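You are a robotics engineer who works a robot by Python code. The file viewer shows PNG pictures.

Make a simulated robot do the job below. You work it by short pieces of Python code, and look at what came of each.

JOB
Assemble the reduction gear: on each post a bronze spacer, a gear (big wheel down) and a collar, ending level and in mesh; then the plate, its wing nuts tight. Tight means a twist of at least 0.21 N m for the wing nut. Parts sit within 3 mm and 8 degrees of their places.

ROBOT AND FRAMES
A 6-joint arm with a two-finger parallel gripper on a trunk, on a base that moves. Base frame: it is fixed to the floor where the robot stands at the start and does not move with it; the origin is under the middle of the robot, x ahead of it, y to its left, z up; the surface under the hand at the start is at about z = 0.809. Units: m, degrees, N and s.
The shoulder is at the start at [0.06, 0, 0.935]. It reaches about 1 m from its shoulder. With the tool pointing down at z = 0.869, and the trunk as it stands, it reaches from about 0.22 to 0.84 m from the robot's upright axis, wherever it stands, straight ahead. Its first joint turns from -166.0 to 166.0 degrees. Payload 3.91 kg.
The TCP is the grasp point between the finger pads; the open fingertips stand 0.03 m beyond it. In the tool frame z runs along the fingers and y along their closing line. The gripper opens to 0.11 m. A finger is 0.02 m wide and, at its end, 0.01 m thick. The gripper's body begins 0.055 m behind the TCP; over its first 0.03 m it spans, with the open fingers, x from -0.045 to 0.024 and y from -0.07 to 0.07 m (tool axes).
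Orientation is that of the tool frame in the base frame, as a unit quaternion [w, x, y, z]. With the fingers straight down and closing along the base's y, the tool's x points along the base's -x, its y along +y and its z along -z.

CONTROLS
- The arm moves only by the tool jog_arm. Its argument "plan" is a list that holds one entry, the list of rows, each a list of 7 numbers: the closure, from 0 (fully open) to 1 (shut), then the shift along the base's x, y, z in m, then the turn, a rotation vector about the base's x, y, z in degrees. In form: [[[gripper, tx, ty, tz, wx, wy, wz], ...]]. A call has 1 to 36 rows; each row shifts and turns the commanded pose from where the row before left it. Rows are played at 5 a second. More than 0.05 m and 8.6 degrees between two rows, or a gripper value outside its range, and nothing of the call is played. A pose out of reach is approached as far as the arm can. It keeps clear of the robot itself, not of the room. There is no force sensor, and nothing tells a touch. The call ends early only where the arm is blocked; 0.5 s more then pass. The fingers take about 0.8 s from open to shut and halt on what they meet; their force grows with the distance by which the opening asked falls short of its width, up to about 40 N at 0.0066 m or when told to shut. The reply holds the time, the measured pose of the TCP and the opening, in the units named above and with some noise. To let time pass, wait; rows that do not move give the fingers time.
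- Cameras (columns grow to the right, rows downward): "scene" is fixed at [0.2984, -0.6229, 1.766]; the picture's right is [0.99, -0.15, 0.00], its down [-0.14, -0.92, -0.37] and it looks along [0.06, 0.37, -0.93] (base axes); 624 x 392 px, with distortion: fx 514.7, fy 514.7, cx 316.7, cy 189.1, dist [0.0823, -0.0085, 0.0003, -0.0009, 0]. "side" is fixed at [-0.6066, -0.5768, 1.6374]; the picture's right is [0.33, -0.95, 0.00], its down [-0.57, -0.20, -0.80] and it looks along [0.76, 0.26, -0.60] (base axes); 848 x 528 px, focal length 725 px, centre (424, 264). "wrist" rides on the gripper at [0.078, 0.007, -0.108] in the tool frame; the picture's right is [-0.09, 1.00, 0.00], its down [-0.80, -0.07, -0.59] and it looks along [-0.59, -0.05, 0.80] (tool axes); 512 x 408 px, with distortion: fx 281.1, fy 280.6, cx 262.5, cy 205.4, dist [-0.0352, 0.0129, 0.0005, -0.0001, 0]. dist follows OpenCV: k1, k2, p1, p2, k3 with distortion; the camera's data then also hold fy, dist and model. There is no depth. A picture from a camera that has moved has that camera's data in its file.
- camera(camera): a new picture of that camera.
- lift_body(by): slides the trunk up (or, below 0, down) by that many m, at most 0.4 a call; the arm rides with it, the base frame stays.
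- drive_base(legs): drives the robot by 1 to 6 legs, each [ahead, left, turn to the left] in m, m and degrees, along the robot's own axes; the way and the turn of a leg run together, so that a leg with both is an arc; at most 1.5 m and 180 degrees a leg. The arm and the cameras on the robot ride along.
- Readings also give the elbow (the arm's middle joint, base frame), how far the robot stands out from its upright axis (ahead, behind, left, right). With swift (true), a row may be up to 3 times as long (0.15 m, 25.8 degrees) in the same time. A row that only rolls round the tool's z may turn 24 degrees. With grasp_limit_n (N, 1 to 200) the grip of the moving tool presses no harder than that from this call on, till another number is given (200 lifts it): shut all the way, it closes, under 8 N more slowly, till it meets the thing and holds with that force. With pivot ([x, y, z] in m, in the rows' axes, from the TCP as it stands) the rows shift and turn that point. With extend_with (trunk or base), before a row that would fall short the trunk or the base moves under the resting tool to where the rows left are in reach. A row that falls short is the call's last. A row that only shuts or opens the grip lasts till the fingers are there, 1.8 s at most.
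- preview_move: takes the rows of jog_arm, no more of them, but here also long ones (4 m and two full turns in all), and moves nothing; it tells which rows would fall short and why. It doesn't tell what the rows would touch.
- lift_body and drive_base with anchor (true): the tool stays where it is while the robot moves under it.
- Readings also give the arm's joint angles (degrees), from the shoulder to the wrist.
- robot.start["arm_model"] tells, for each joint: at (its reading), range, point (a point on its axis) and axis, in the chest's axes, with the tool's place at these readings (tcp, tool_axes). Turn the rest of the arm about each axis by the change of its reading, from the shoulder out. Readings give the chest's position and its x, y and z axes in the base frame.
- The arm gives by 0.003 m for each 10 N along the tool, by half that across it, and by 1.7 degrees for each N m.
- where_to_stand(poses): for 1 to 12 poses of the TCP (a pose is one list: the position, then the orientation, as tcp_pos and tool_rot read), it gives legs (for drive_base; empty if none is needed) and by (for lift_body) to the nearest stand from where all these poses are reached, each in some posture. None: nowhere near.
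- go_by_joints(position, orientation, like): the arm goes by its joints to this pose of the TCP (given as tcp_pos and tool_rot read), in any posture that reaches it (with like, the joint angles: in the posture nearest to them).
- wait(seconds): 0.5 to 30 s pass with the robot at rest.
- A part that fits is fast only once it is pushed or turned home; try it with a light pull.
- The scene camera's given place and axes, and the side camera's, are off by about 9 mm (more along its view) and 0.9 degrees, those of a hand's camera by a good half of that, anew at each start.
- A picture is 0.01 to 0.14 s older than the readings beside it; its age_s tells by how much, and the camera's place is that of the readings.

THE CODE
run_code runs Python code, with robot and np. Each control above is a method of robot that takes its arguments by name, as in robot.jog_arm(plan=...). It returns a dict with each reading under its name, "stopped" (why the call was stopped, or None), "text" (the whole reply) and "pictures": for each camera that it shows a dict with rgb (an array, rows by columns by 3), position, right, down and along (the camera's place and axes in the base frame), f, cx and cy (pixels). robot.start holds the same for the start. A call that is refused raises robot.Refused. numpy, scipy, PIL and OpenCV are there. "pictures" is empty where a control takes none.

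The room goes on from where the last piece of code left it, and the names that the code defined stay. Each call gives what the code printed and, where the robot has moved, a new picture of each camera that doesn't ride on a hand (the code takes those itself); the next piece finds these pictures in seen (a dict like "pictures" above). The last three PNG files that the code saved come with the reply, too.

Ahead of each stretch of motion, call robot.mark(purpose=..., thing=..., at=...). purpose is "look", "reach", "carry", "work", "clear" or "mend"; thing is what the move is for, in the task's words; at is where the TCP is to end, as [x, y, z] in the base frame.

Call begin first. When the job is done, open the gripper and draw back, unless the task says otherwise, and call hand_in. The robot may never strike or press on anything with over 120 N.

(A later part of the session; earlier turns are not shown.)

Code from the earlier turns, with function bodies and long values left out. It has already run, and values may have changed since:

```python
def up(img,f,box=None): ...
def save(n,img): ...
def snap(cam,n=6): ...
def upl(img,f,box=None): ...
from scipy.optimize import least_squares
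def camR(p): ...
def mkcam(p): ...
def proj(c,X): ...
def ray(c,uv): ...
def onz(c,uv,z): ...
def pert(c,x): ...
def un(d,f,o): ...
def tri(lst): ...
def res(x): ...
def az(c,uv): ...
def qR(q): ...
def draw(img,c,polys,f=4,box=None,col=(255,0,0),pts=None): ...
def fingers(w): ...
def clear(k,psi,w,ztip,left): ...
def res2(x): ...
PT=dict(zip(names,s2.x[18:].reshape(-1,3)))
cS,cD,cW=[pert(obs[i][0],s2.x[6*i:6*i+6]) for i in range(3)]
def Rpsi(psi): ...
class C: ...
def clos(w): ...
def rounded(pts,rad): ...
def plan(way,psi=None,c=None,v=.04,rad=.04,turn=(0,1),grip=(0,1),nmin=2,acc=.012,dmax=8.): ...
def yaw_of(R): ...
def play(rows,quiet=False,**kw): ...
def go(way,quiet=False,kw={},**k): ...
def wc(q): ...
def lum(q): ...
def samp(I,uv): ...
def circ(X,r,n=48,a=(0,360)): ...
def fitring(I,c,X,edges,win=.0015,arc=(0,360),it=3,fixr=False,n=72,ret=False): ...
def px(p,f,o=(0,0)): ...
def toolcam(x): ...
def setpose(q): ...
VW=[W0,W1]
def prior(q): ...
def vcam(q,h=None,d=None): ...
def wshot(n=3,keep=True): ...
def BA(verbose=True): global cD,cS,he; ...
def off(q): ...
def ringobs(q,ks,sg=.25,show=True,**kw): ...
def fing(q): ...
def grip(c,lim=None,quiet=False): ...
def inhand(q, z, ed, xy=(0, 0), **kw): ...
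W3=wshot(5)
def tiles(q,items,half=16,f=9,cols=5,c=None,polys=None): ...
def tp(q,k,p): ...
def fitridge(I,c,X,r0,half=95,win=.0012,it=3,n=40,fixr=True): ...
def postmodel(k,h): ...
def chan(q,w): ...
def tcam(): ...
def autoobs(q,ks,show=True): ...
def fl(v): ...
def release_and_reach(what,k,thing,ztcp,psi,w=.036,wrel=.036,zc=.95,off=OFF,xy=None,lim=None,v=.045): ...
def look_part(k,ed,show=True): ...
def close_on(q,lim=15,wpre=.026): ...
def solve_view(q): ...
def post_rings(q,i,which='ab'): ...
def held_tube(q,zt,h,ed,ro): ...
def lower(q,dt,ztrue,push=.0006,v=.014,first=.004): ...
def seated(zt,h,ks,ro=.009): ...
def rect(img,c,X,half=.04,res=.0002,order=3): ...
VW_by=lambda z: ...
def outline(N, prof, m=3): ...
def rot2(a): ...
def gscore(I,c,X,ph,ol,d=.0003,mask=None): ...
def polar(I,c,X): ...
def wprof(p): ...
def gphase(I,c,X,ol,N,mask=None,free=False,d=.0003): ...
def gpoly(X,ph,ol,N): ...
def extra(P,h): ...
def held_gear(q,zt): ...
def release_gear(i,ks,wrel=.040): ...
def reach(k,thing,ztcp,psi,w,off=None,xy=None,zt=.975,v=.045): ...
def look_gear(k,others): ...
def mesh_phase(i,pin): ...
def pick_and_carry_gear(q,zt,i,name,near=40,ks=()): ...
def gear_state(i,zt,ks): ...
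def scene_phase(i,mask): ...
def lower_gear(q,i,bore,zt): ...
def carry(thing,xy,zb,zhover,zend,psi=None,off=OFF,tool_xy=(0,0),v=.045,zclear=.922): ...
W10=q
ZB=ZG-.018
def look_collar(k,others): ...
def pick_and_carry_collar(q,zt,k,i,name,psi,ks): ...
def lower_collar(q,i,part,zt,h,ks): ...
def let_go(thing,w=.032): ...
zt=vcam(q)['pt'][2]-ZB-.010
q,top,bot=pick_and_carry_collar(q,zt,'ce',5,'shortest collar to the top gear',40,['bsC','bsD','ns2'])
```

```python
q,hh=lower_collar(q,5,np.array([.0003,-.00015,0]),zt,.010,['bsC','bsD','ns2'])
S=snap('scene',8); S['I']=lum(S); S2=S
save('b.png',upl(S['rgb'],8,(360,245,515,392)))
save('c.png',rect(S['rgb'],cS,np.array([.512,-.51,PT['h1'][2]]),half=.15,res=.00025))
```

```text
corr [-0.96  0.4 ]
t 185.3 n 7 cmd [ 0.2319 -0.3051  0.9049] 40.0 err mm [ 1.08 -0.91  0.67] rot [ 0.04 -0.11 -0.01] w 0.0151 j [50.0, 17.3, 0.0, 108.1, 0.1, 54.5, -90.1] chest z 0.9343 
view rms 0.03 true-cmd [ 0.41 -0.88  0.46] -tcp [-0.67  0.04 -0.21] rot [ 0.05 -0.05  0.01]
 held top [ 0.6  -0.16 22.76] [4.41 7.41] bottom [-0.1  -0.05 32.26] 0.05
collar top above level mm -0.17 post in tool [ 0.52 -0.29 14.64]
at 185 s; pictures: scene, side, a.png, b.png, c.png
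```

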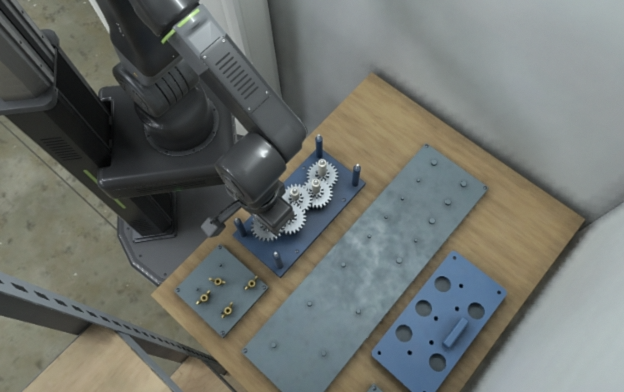

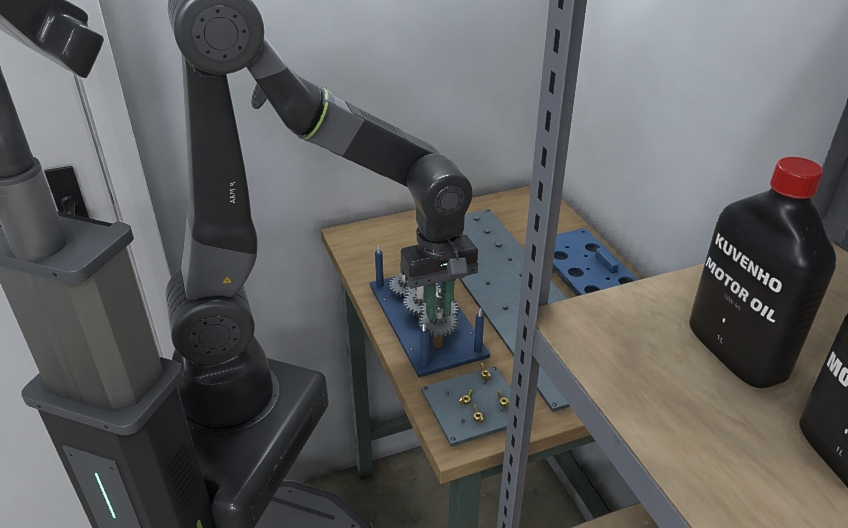

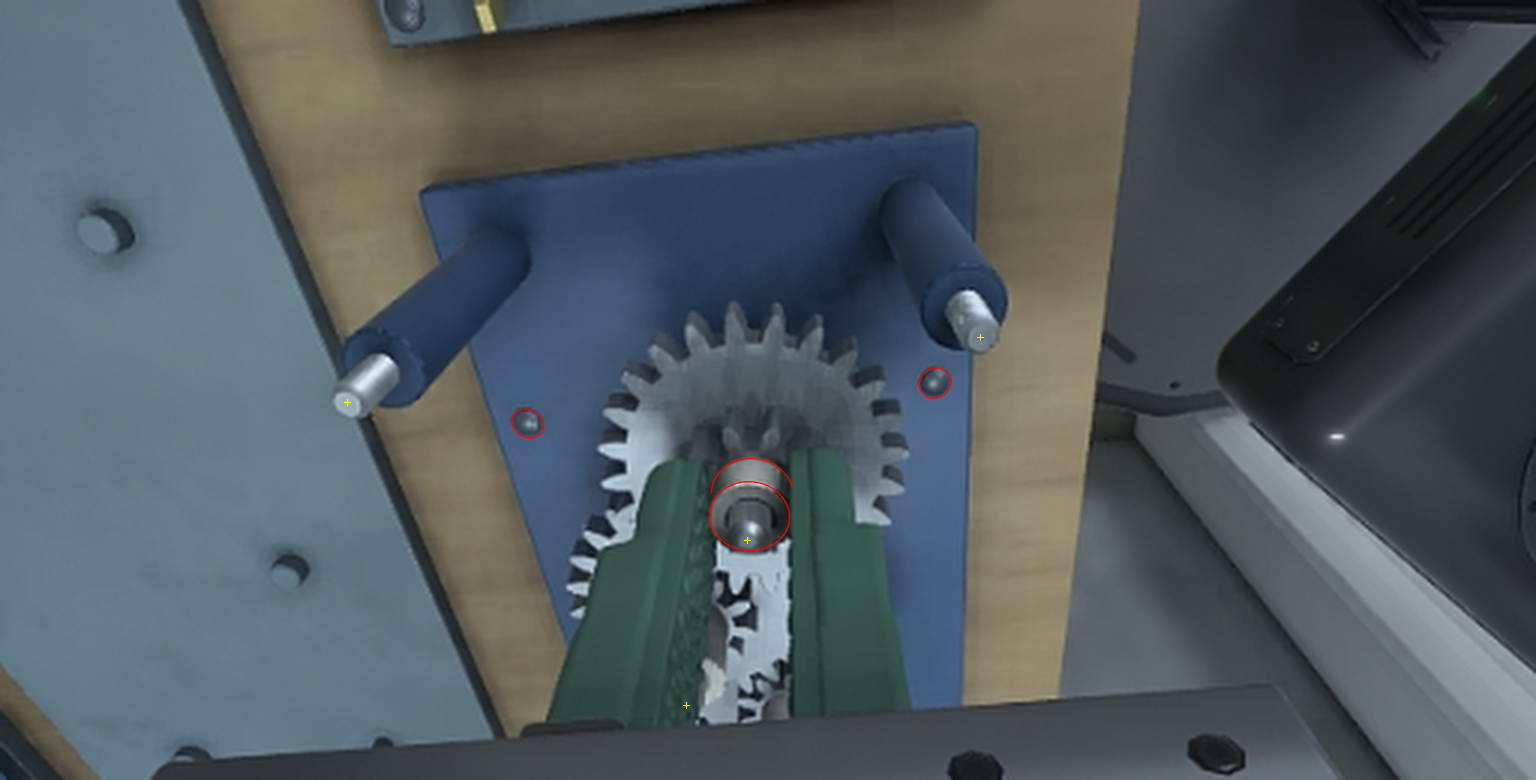

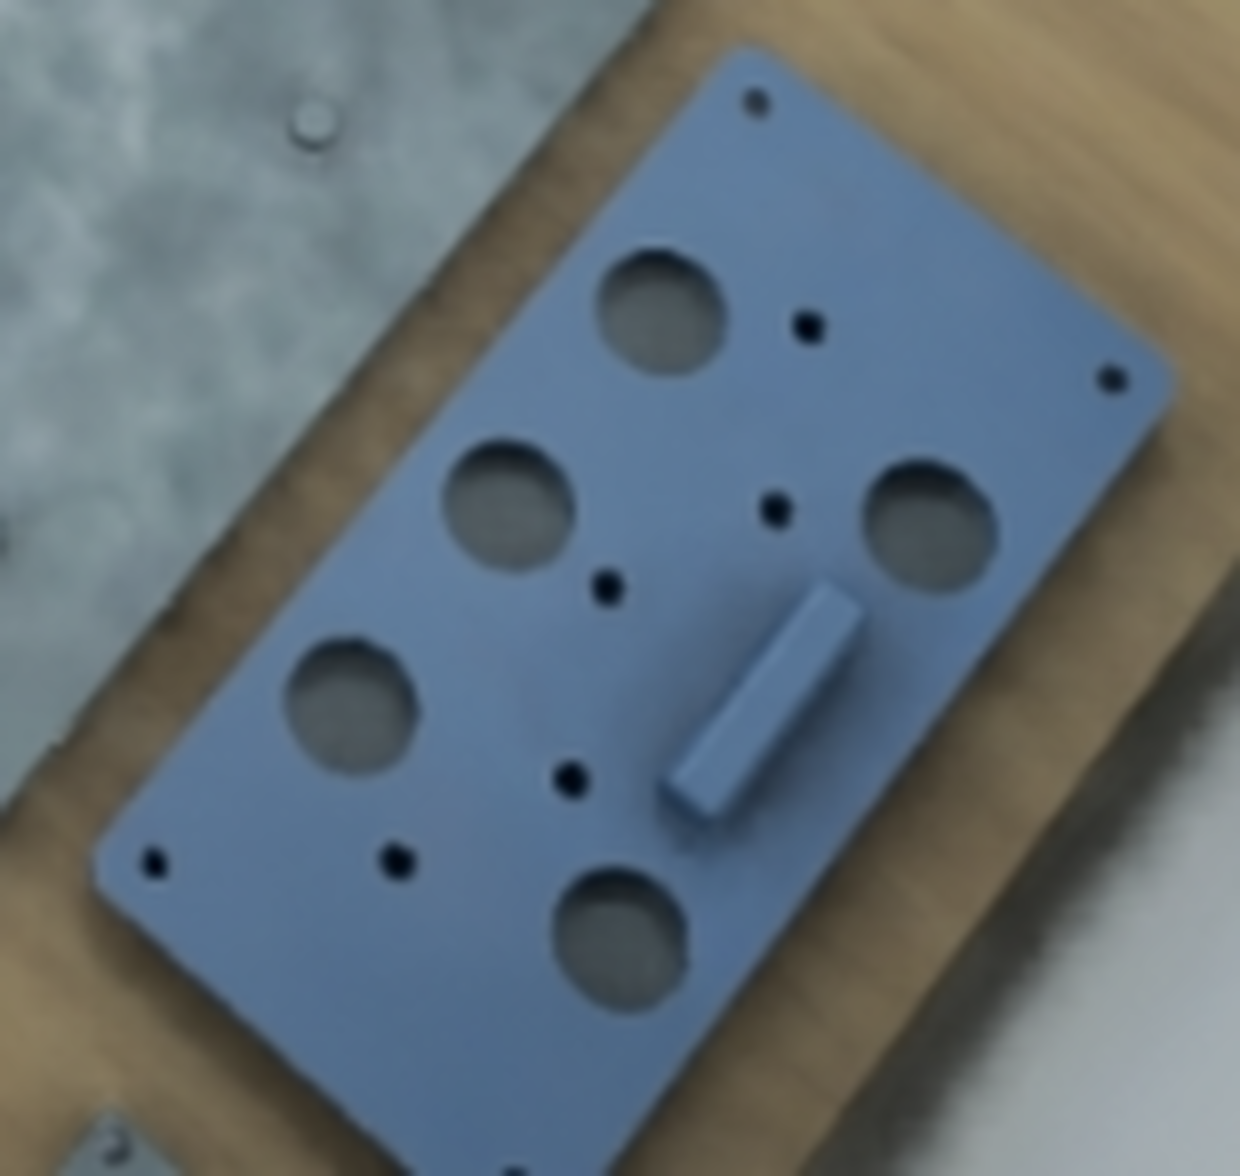

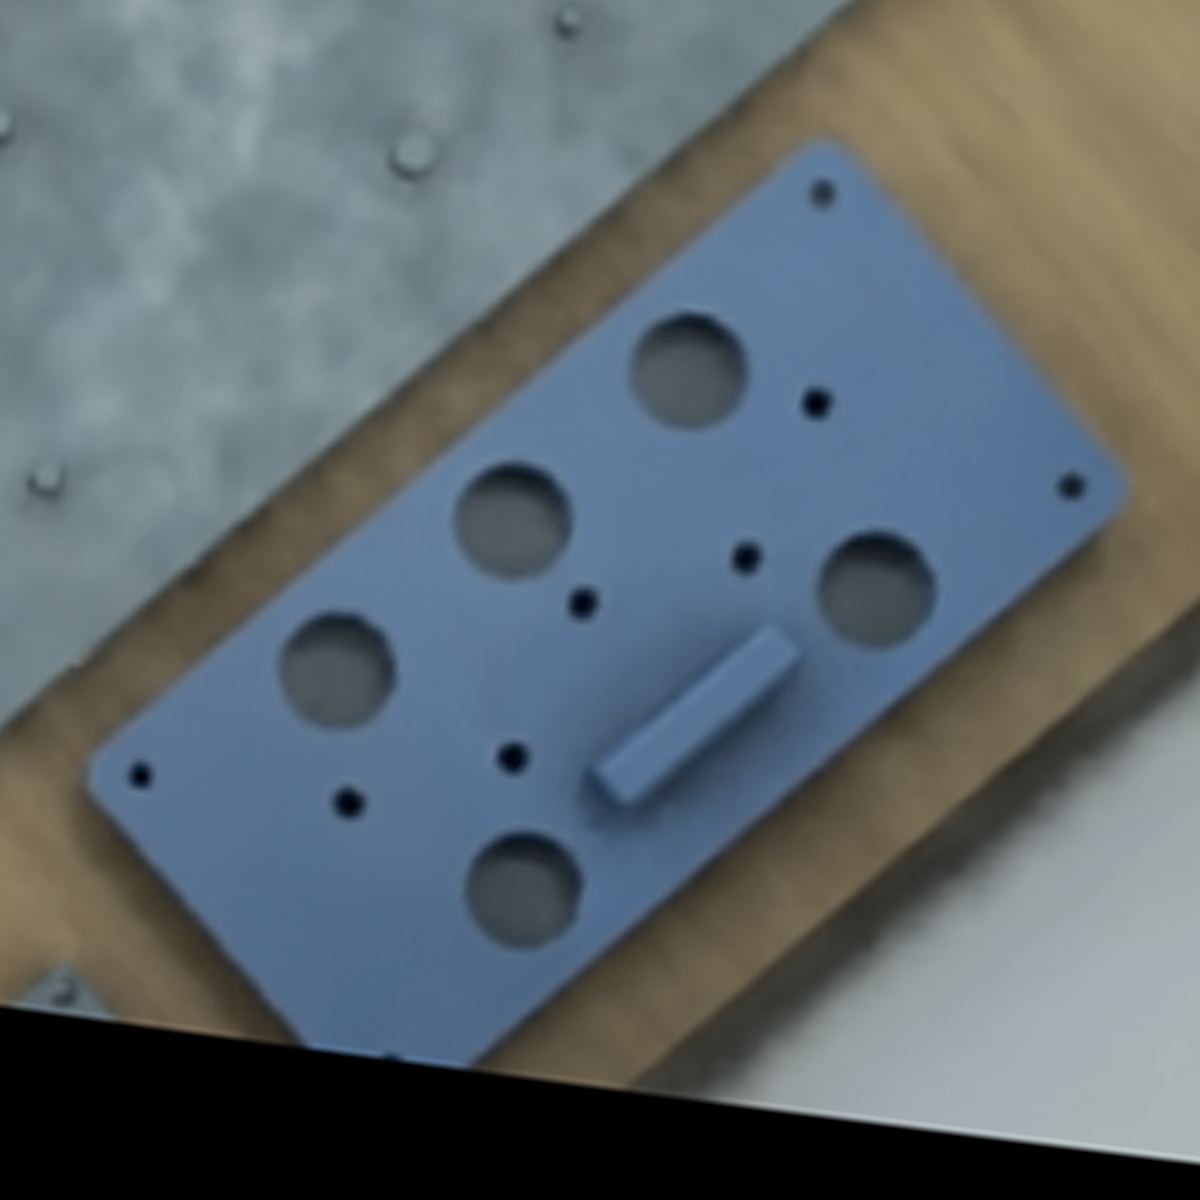

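```python
Dd=snap('side',8)
save('a.png',np.clip((upl(S2['rgb'],5,(420,150,624,392)).astype(float)-60)*1.7,0,255).astype(np.uint8))
save('b.png',np.clip((upl(Dd['rgb'],4,(480,0,800,320)).astype(float)-30)*1.7,0,255).astype(np.uint8))
save('c.png',np.clip(upl(S2['rgb'],5,(220,0,400,200)).astype(float)*1.4,0,255).astype(np.uint8))
```

```text
at 185 s; pictures: a.png, b.png, c.png
```

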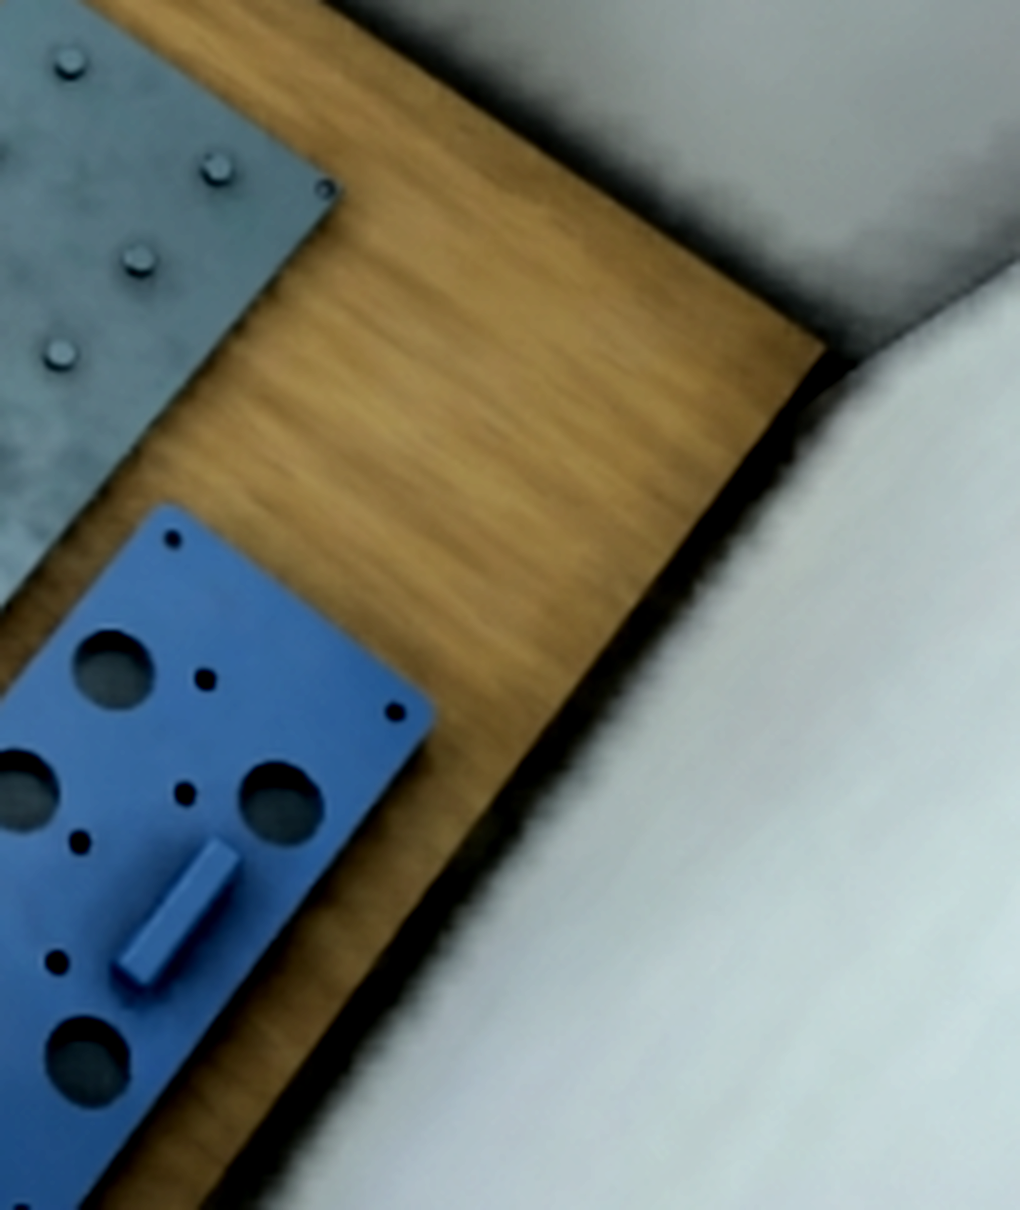

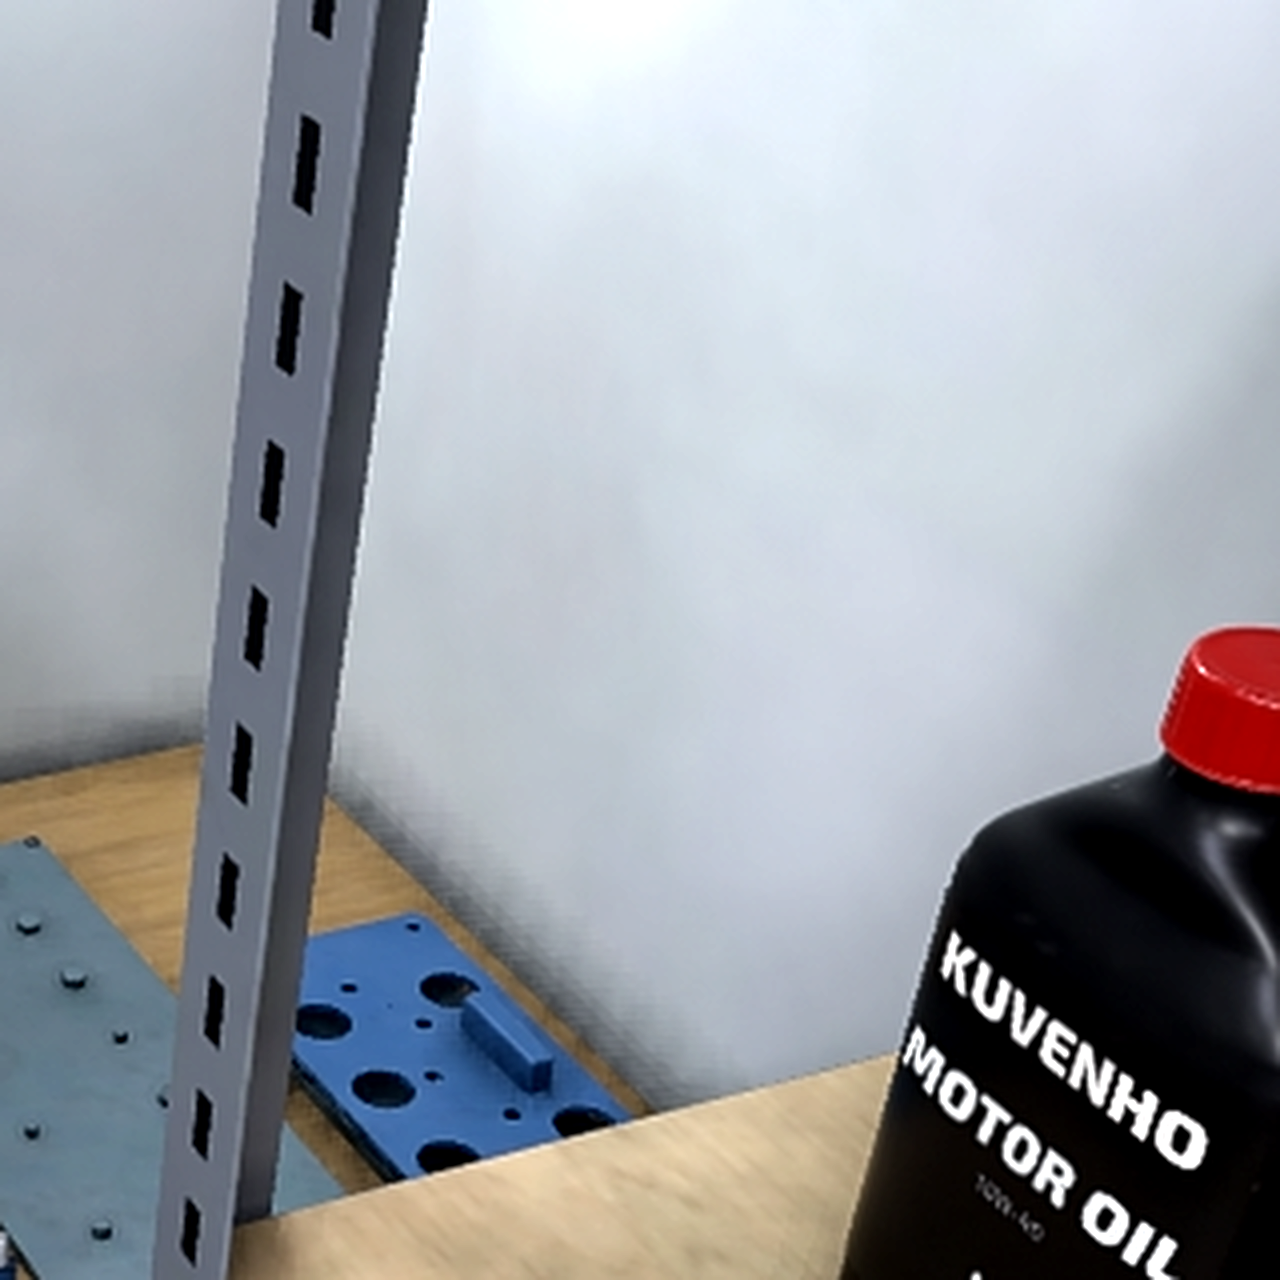

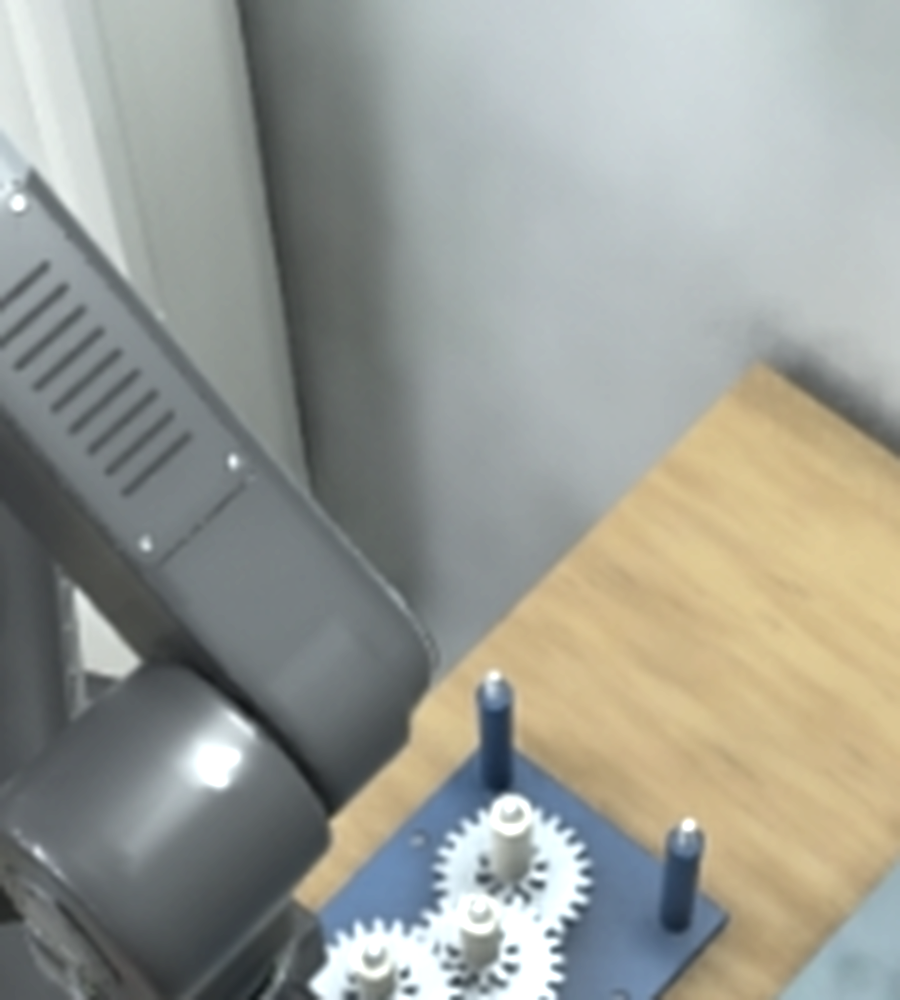

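```python
cen=(PT['A']+PT['B']+PT['C']+PT['D'])/4; eu=(PT['A']+PT['B']-PT['C']-PT['D']); eu[2]=0; eu/=np.linalg.norm(eu); ev=np.array([-eu[1],eu[0],0]); print(cen,np.degrees(np.arctan2(eu[1],eu[0])))
uvz=lambda X:np.array([(X-cen)@eu,(X-cen)@ev,X[2]])
for k in ['A','B','C','D','P1','P2','P3','P4','P5','hA','hB','hD','h1','h2','h3']: print(k,uvz(PT[k]))
zt_=tri([(cS,px((760,362),5,(220,0))),(cD,(321.5,229))]); print('table corner',uvz(zt_))
tc=onz(cS,px((826,347),5,(420,150)),zt_[2]); print('far corner',uvz(tc),uvz(onz(cS,px((200,1205),5,(420,150)),zt_[2])))
for p in [(1110,421),(1040,432)]: print('wall floor',uvz(onz(vcam(W3),px(p,3),0.)))
print('wall floor',uvz(onz(cS,px((385,130),6,(225,125)),0.)))
for p in [(1015,258),(900,337)]:
    d=ray(cS,px(p,5,(420,150))); o=uvz(cS['t']); du,dv=d@eu,d@ev
    print([ (u,round(o[1]+dv*(u-o[0])/du,4)) for u in uvz(tc)[0]+np.array([0,.02,.04,.06])])
hs=[px(p,8,(360,245)) for p in [(828,581),(864,609),(711,820),(667,781)]]
hd=[px(p,4,(480,0)) for p in [(464,1009),(479,996),(551,1062),(532,1066)]]
for a,b in zip(hs,hd): print('handle',uvz(tri([(cS,a),(cD,b)])))
```

```text
[ 0.2963 -0.2634  0.8973] 40.49365889314831
A [0.1118 0.0479 0.8972]
B [ 0.1119 -0.0479  0.8972]
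C [-0.1119 -0.0479  0.8973]
D [-0.1118  0.0479  0.8973]
P1 [0.0769 0.009  0.8907]
P2 [ 0.0385 -0.009   0.8907]
P3 [0.0001 0.009  0.8908]
P4 [-0.0384 -0.009   0.8906]
P5 [-0.0768  0.0089  0.8907]
hA [ 0.1121 -0.2865  0.8229]
hB [ 0.1117 -0.383   0.8229]
hD [-0.1118 -0.2864  0.8229]
h1 [ 0.0771 -0.3254  0.8229]
h2 [ 0.0385 -0.3433  0.8229]
h3 [-0.     -0.3253  0.8229]
table corner [0.3472 0.0972 0.7987]
far corner [ 0.3472 -0.4288  0.7987] [-0.0655 -0.4285  0.7987]
wall floor [0.3659 0.4251 0.    ]
wall floor [0.3729 0.3299 0.    ]
wall floor [0.3555 0.4278 0.    ]
[(np.float64(0.34717300708080245), np.float64(-0.4397)), (np.float64(0.36717300708080247), np.float64(-0.4456)), (np.float64(0.38717300708080243), np.float64(-0.4515)), (np.float64(0.40717300708080245), np.float64(-0.4574))]
[(np.float64(0.34717300708080245), np.float64(-0.4408)), (np.float64(0.36717300708080247), np.float64(-0.4468)), (np.float64(0.38717300708080243), np.float64(-0.4527)), (np.float64(0.40717300708080245), np.float64(-0.4586))]
handle [ 0.0308 -0.3603  0.8312]
handle [ 0.03   -0.3683  0.837 ]
handle [-0.0283 -0.3692  0.838 ]
handle [-0.0286 -0.3579  0.8392]
at 185 s; pictures: none, as the robot has not moved
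```

```python
W_=lambda u,v,z:np.r_[(cen+eu*u+ev*v)[:2],z]
pc=W_(0.0,-.3345,PT['h1'][2]); DPL=pc-np.r_[cen[:2],pc[2]]
for i in (4,5): PT['h%d'%i]=np.r_[PT['P%d'%i][:2]+DPL[:2],pc[2]]
PT['hC']=np.r_[PT['C'][:2]+DPL[:2],pc[2]]
hc=W_(0.0,-.3643,.838)
let_go('shortest collar')
reach(None,'plate by its handle',.8229+.0328,40.5,.034,xy=hc[:2],zt=.965)
q=wshot(5); c=vcam(q); Wp=q
save('a.png',draw(q['rgb'],c,fing(q),3,(0,0,512,260),pts=[PT[k] for k in PT if k[0]=='h' and c['R'][:,2]@(PT[k]-c['t'])>.04]+[hc]))
S=snap('scene',5); Dd=snap('side',5)
save('c.png',np.hstack([upl(S['rgb'],6,(225,125,375,285)),upl(Dd['rgb'],6,(365,225,495,385))]))
```

```text
t 190.7 n 16 cmd [ 0.5322 -0.5399  0.8557] 40.5 err mm [ 1.1  -0.36 -0.1 ] rot [-0.04  0.11  0.1 ] w 0.034 j [43.6, 64.3, 0.0, 34.5, -0.1, 81.1, -84.2] chest z 0.9351
at 191 s; pictures: scene, side, a.png, c.png
```

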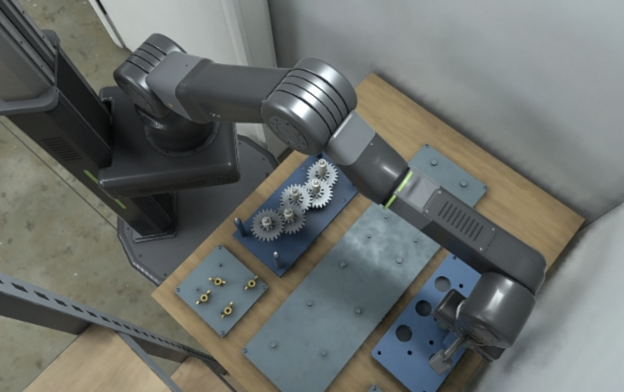

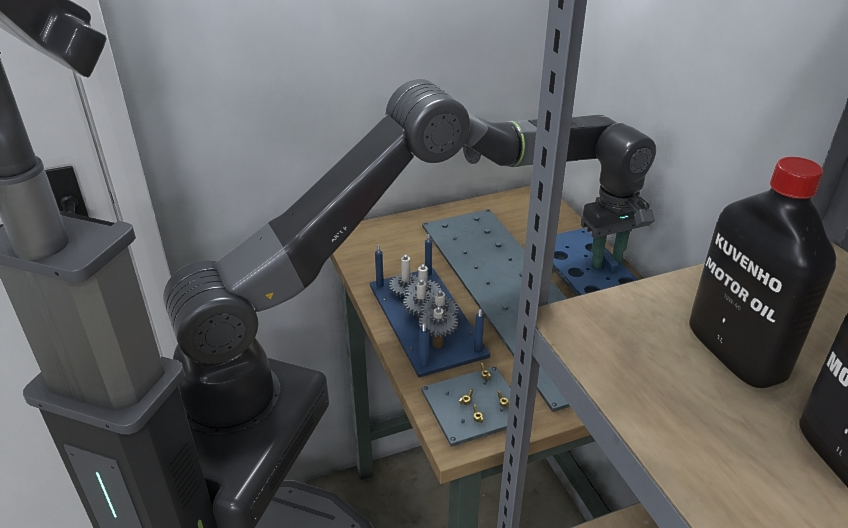

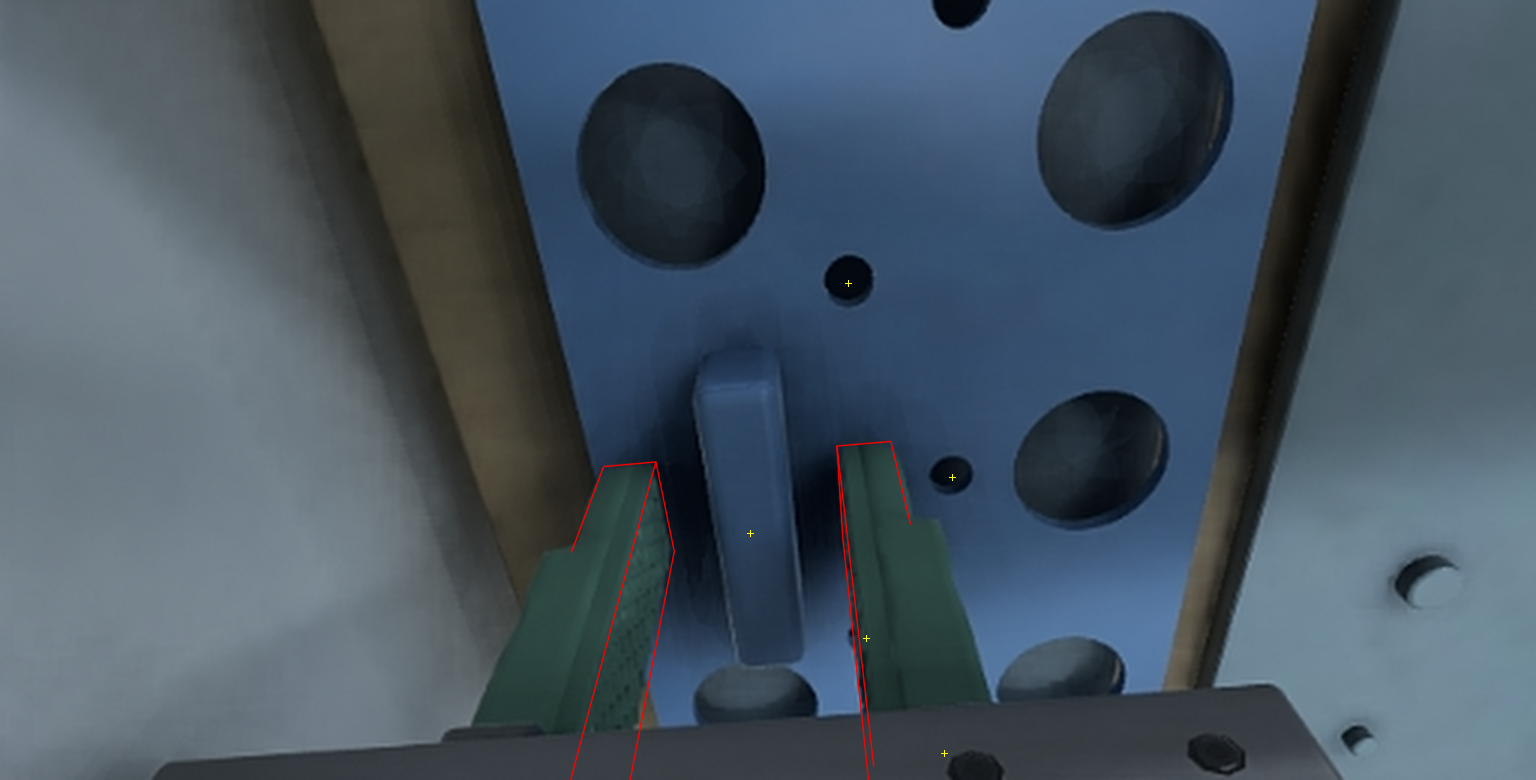

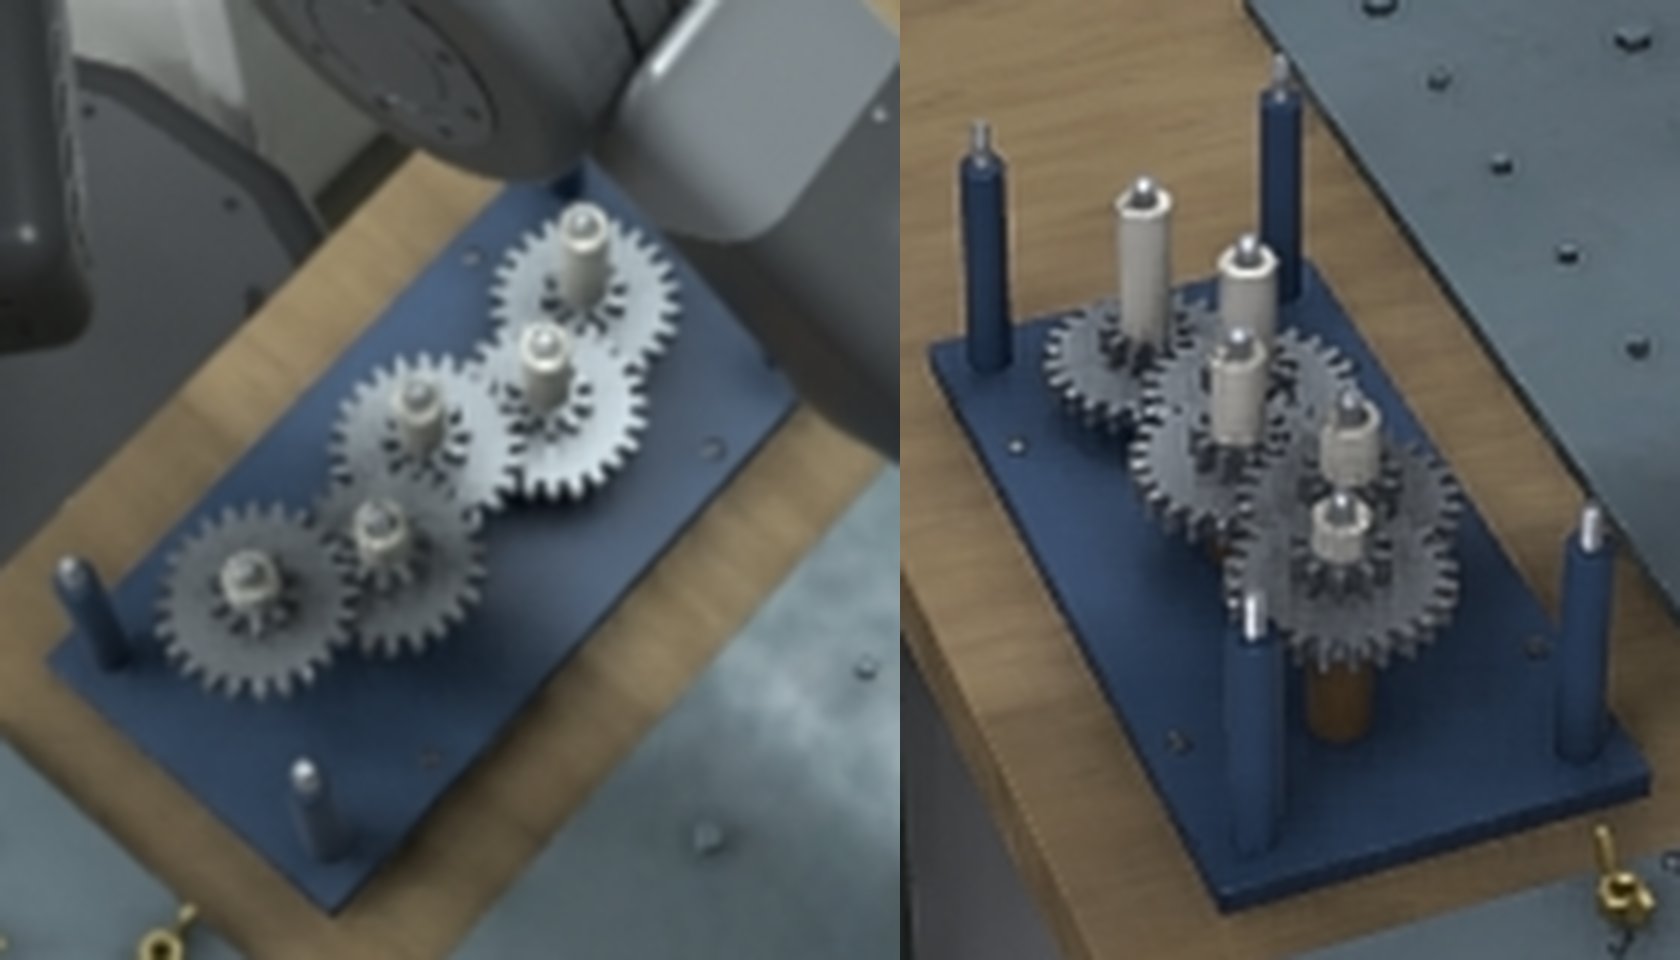

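```python
ZP=PT['h1'][2]
HOLE={k:uvz(PT[j])[:2] for k,j in dict(hA='A',hB='B',hC='C',hD='D',h1='P1',h2='P2',h3='P3',h4='P4',h5='P5').items()}
E=[]
for k in ['hA','hB','hD','h1','h2','h3','h4','h5']:
    X,rs,rms=fitring(S2['I'],cS,PT[k],[(.0038,1)],win=.0025); E.append((HOLE[k],uvz(X)[:2])); print(k,np.round((uvz(X)[:2]-HOLE[k])*1e3,2),rs)
a=np.array([e[0] for e in E]); b=np.array([e[1] for e in E])
s_=least_squares(lambda x:((a@rot2(x[2]).T+x[:2]/1e3-b)*1e3).ravel(),[0,-334,0]); print(s_.x,np.abs(s_.fun).max()); PX=s_.x
WIN=[]
for p in [(689,371),(513,521),(337,671),(877,590),(524,890)]:
    X=np.array([.512+(p[0]-599.5)*.00025,-.51-(p[1]-599.5)*.00025,ZP]); X,rs,rms=fitring(chan(S2,[-1,0,1]),cS,X,[(.015,1)],win=.003); w=(uvz(X)[:2]-PX[:2]/1e3)@rot2(PX[2]); print(np.round(w*1e3,2),rs,rms); WIN.append(w)
q=Wp; c=vcam(q)
for k in ['h3','h4']:
    X,rs,rms=fitring(chan(q,[-1,0,1]),c,PT[k],[(.004,1)]); print(k,rs,rms,np.round((uvz(X)[:2]-PX[:2]/1e3)@rot2(PX[2])*1e3,2))
pl=[]
for w in WIN:
    p=w@rot2(PX[2]).T+PX[:2]/1e3; X,rs,rms=fitring(q['I'],c,W_(p[0],p[1],ZP),[(.015,1)]); print(rs,rms,np.round((uvz(X)[:2]-PX[:2]/1e3)@rot2(PX[2])*1e3,2)); pl.append(circ(X,rs[0]))
save('a.png',draw(q['rgb'],c,pl,6,(170,0,440,240)))
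save('b.png',rect(S2['rgb'],cS,np.array([.42,-.38,.812]),half=.18,res=.0003))
```

```text
hA [   0.38 -334.34] [0.003]
hB [   0.07 -334.79] [0.003]
hD [  -0.38 -334.68] [0.0026]
h1 [   0.05 -334.52] [0.0035]
h2 [   0.07 -334.67] [0.0037]
h3 [   0.01 -334.64] [0.0036]
h4 [  -0.08 -334.47] [0.0037]
h5 [   0.05 -334.45] [0.0036]
[   0.02   -334.5698    0.0044] 0.39687622474191
[57.46 35.86] [0.0143] 0.09894885472901359
[-0.23 35.98] [0.0143] 0.10955561683730422
[-57.97  36.02] [0.0143] 0.10577463237747015
[ 57.53 -35.97] [0.0143] 0.07236381665943169
[-57.94 -35.9 ] [0.0143] 0.10164532746104403
h3 [0.004] 0.072489217814475 [-0.41  9.18]
h4 [0.0039] 0.06638909157840982 [-38.84  -8.74]
[0.0149] 0.024977269665973675 [57.29 36.  ]
[0.0148] 0.04703695702101829 [-0.35 36.01]
[0.0148] 0.028372818672260658 [-57.88  36.01]
[0.0148] 0.049529812017246155 [ 57.18 -35.78]
[0.0148] 0.05343426685125788 [-57.96 -35.74]
at 191 s; pictures: a.png, b.png
```

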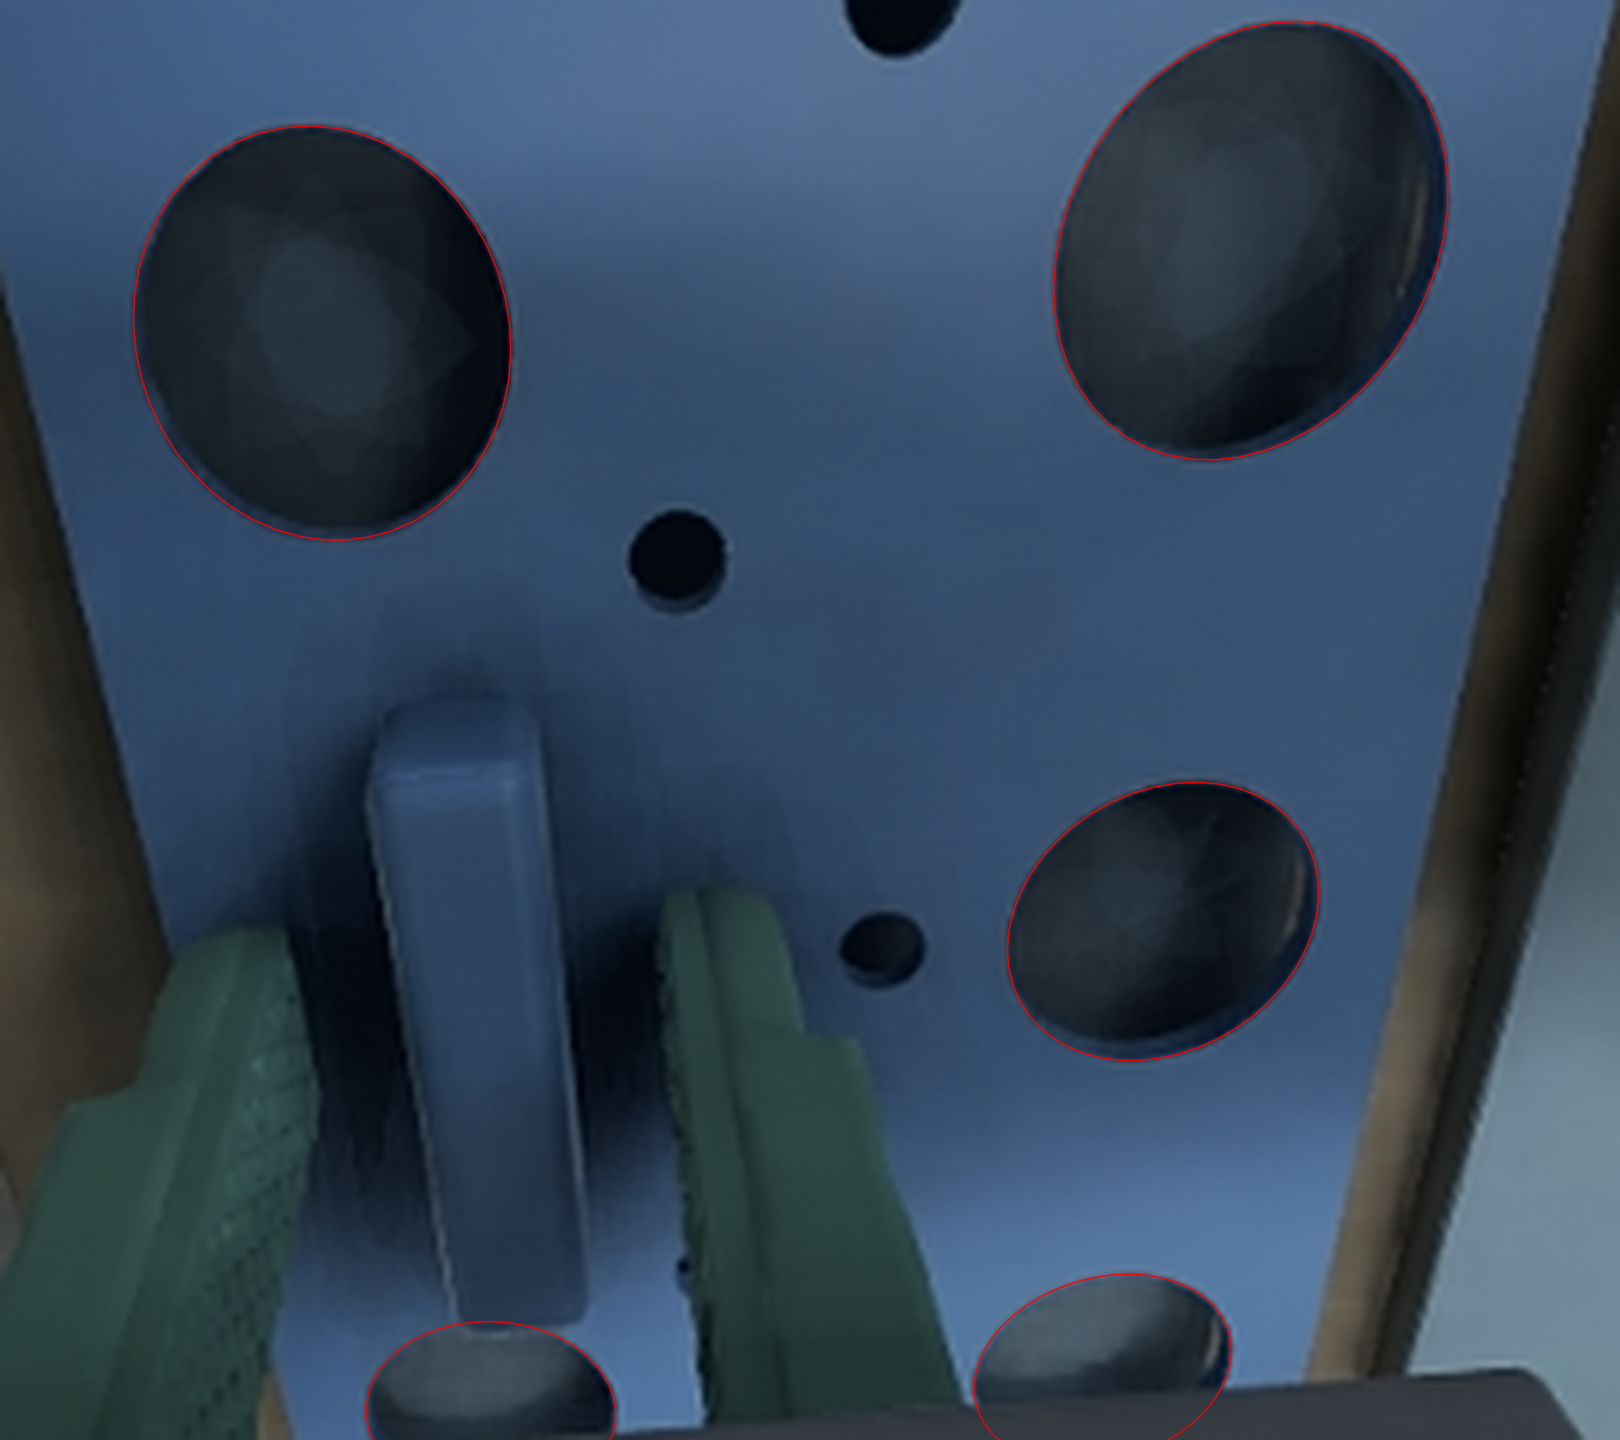

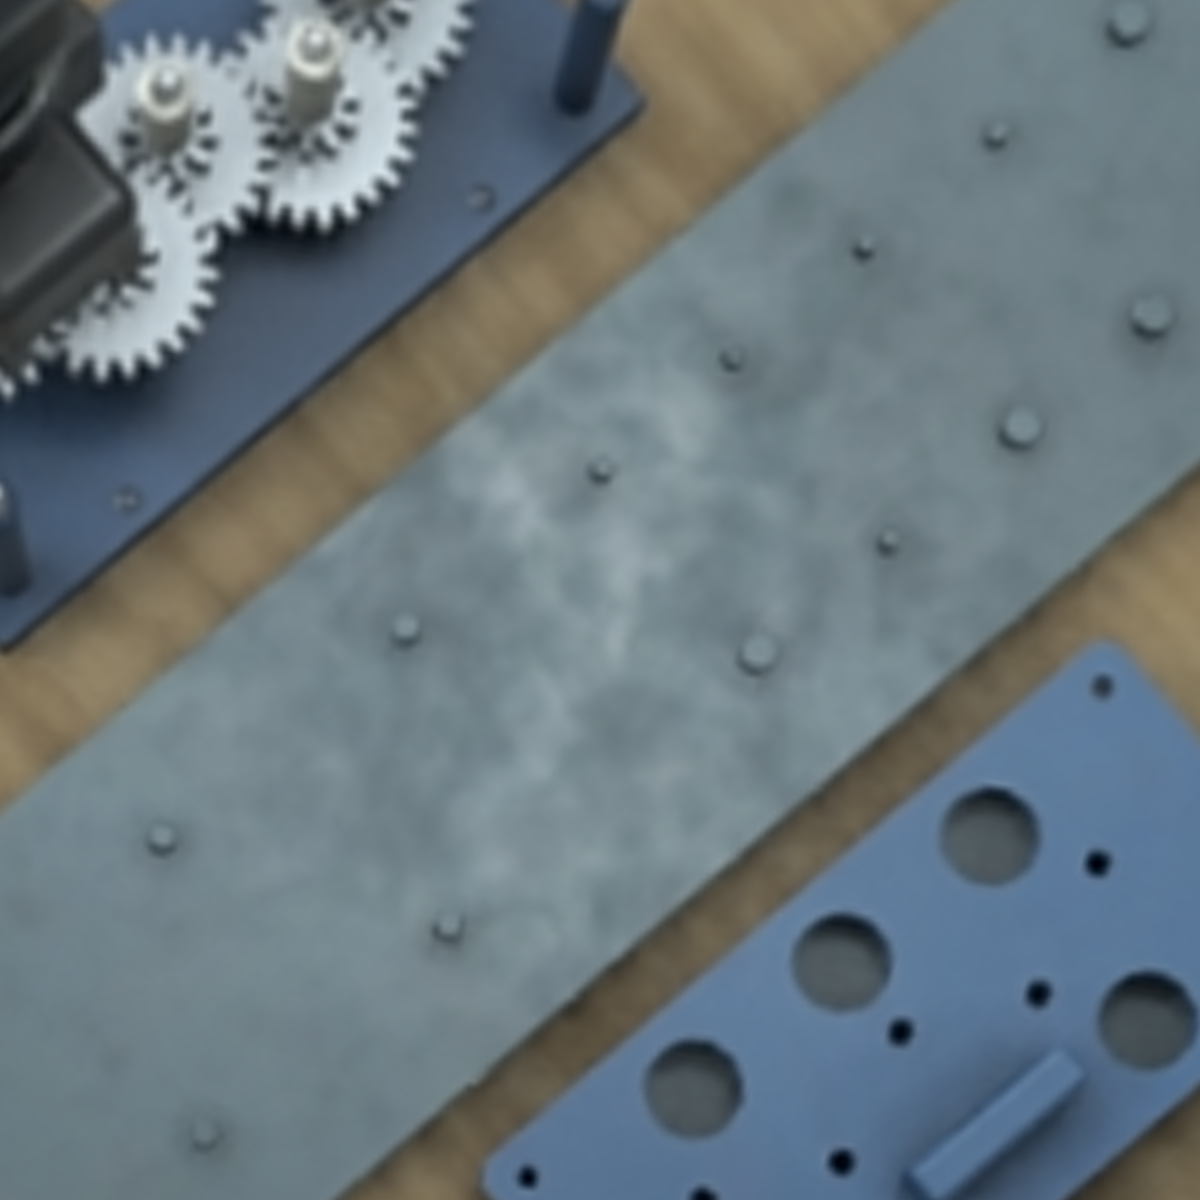

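```python
PEG={}
for nm,p,r0 in [('k1',(405,631),.004),('k2',(600,469),.003),('k3',(732,359),.003),('k4',(757,653),.0055),('k5',(449,927),.004),('k6',(161,838),.004),('k7',(863,246),.003),('k8',(888,541),.003)]:
    PEG[nm]=(np.array([.42+(p[0]-599.5)*.0003,-.38-(p[1]-599.5)*.0003,.8122]),r0)
def free_px(u): return 8<u[0]<500 and 8<u[1]<225 and not(165<u[0]<325 and u[1]>105)
n0=[i for i,v_ in enumerate(VW) if v_ is W10][0]
cand={k:[] for k in PEG}
for j,v_ in enumerate(VW):
    if j<n0-2 or not v_['o'] or 'd' not in v_: continue
    c=vcam(v_)
    for k,(X0,r0) in PEG.items():
        if c['R'][:,2]@(X0-c['t'])<.05 or not free_px(proj(c,X0)): continue
        try: X,rs,rms=fitring(v_['I'],c,X0,[(r0,-1)],win=.0015)
        except Exception as e: continue
        if rms<.16 and abs(rs[0]-r0)<.0006 and np.linalg.norm(X-X0)<.002: cand[k].append((v_,proj(c,X),X,rs[0]))
for k,l in cand.items():
    if len(l)<2: print(k,len(l)); continue
    X=tri([(vcam(v_),u) for v_,u,_,_ in l]); e=np.array([proj(vcam(v_),X)-u for v_,u,_,_ in l])
    print(k,len(l),X,np.round(uvz(X),4),'r %.2f'%(np.mean([x[3] for x in l])*1e3),'px rms %.2f max %.2f'%(np.sqrt((e**2).mean()),np.abs(e).max()))
    PEG[k]=(X,np.mean([x[3] for x in l]))
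q=Wp; c=vcam(q)
hp=np.array([onz(c,px(p,6,(170,0)),.838) for p in [(372,785),(541,775),(455,1325),(585,1315)]]); print([np.round(uvz(x),4) for x in hp]); print(c['Rt'].T@(hp.mean(0)-c['pt']), yaw_of(c['Rt']))
```

```text
k1 6 [ 0.3615 -0.3888  0.814 ] [-0.0319 -0.1377  0.814 ] r 4.10 px rms 0.30 max 0.81
k2 5 [ 0.4209 -0.3412  0.8124] [ 0.0442 -0.14    0.8124] r 2.72 px rms 0.09 max 0.28
k3 2 [ 0.4608 -0.3076  0.812 ] [ 0.0964 -0.1404  0.812 ] r 2.57 px rms 0.04 max 0.05
k4 5 [ 0.4674 -0.3957  0.8131] [ 0.0441 -0.2117  0.8131] r 5.66 px rms 0.17 max 0.27
k5 1
k6 4 [ 0.2891 -0.4512  0.8134] [-0.1274 -0.1382  0.8134] r 4.16 px rms 0.08 max 0.16
k7 2 [ 0.4993 -0.2737  0.8131] [ 0.1477 -0.1397  0.8131] r 2.79 px rms 0.11 max 0.19
k8 3 [ 0.5072 -0.3621  0.8125] [ 0.0963 -0.212   0.8125] r 2.66 px rms 0.15 max 0.29
[array([-0.0276, -0.3698,  0.838 ]), array([-0.0271, -0.356 ,  0.838 ]), array([ 0.0302, -0.3704,  0.838 ]), array([ 0.0301, -0.3572,  0.838 ])]
[-0.0015  0.0009  0.0179] 40.53314666566492
at 191 s; pictures: none, as the robot has not moved
```

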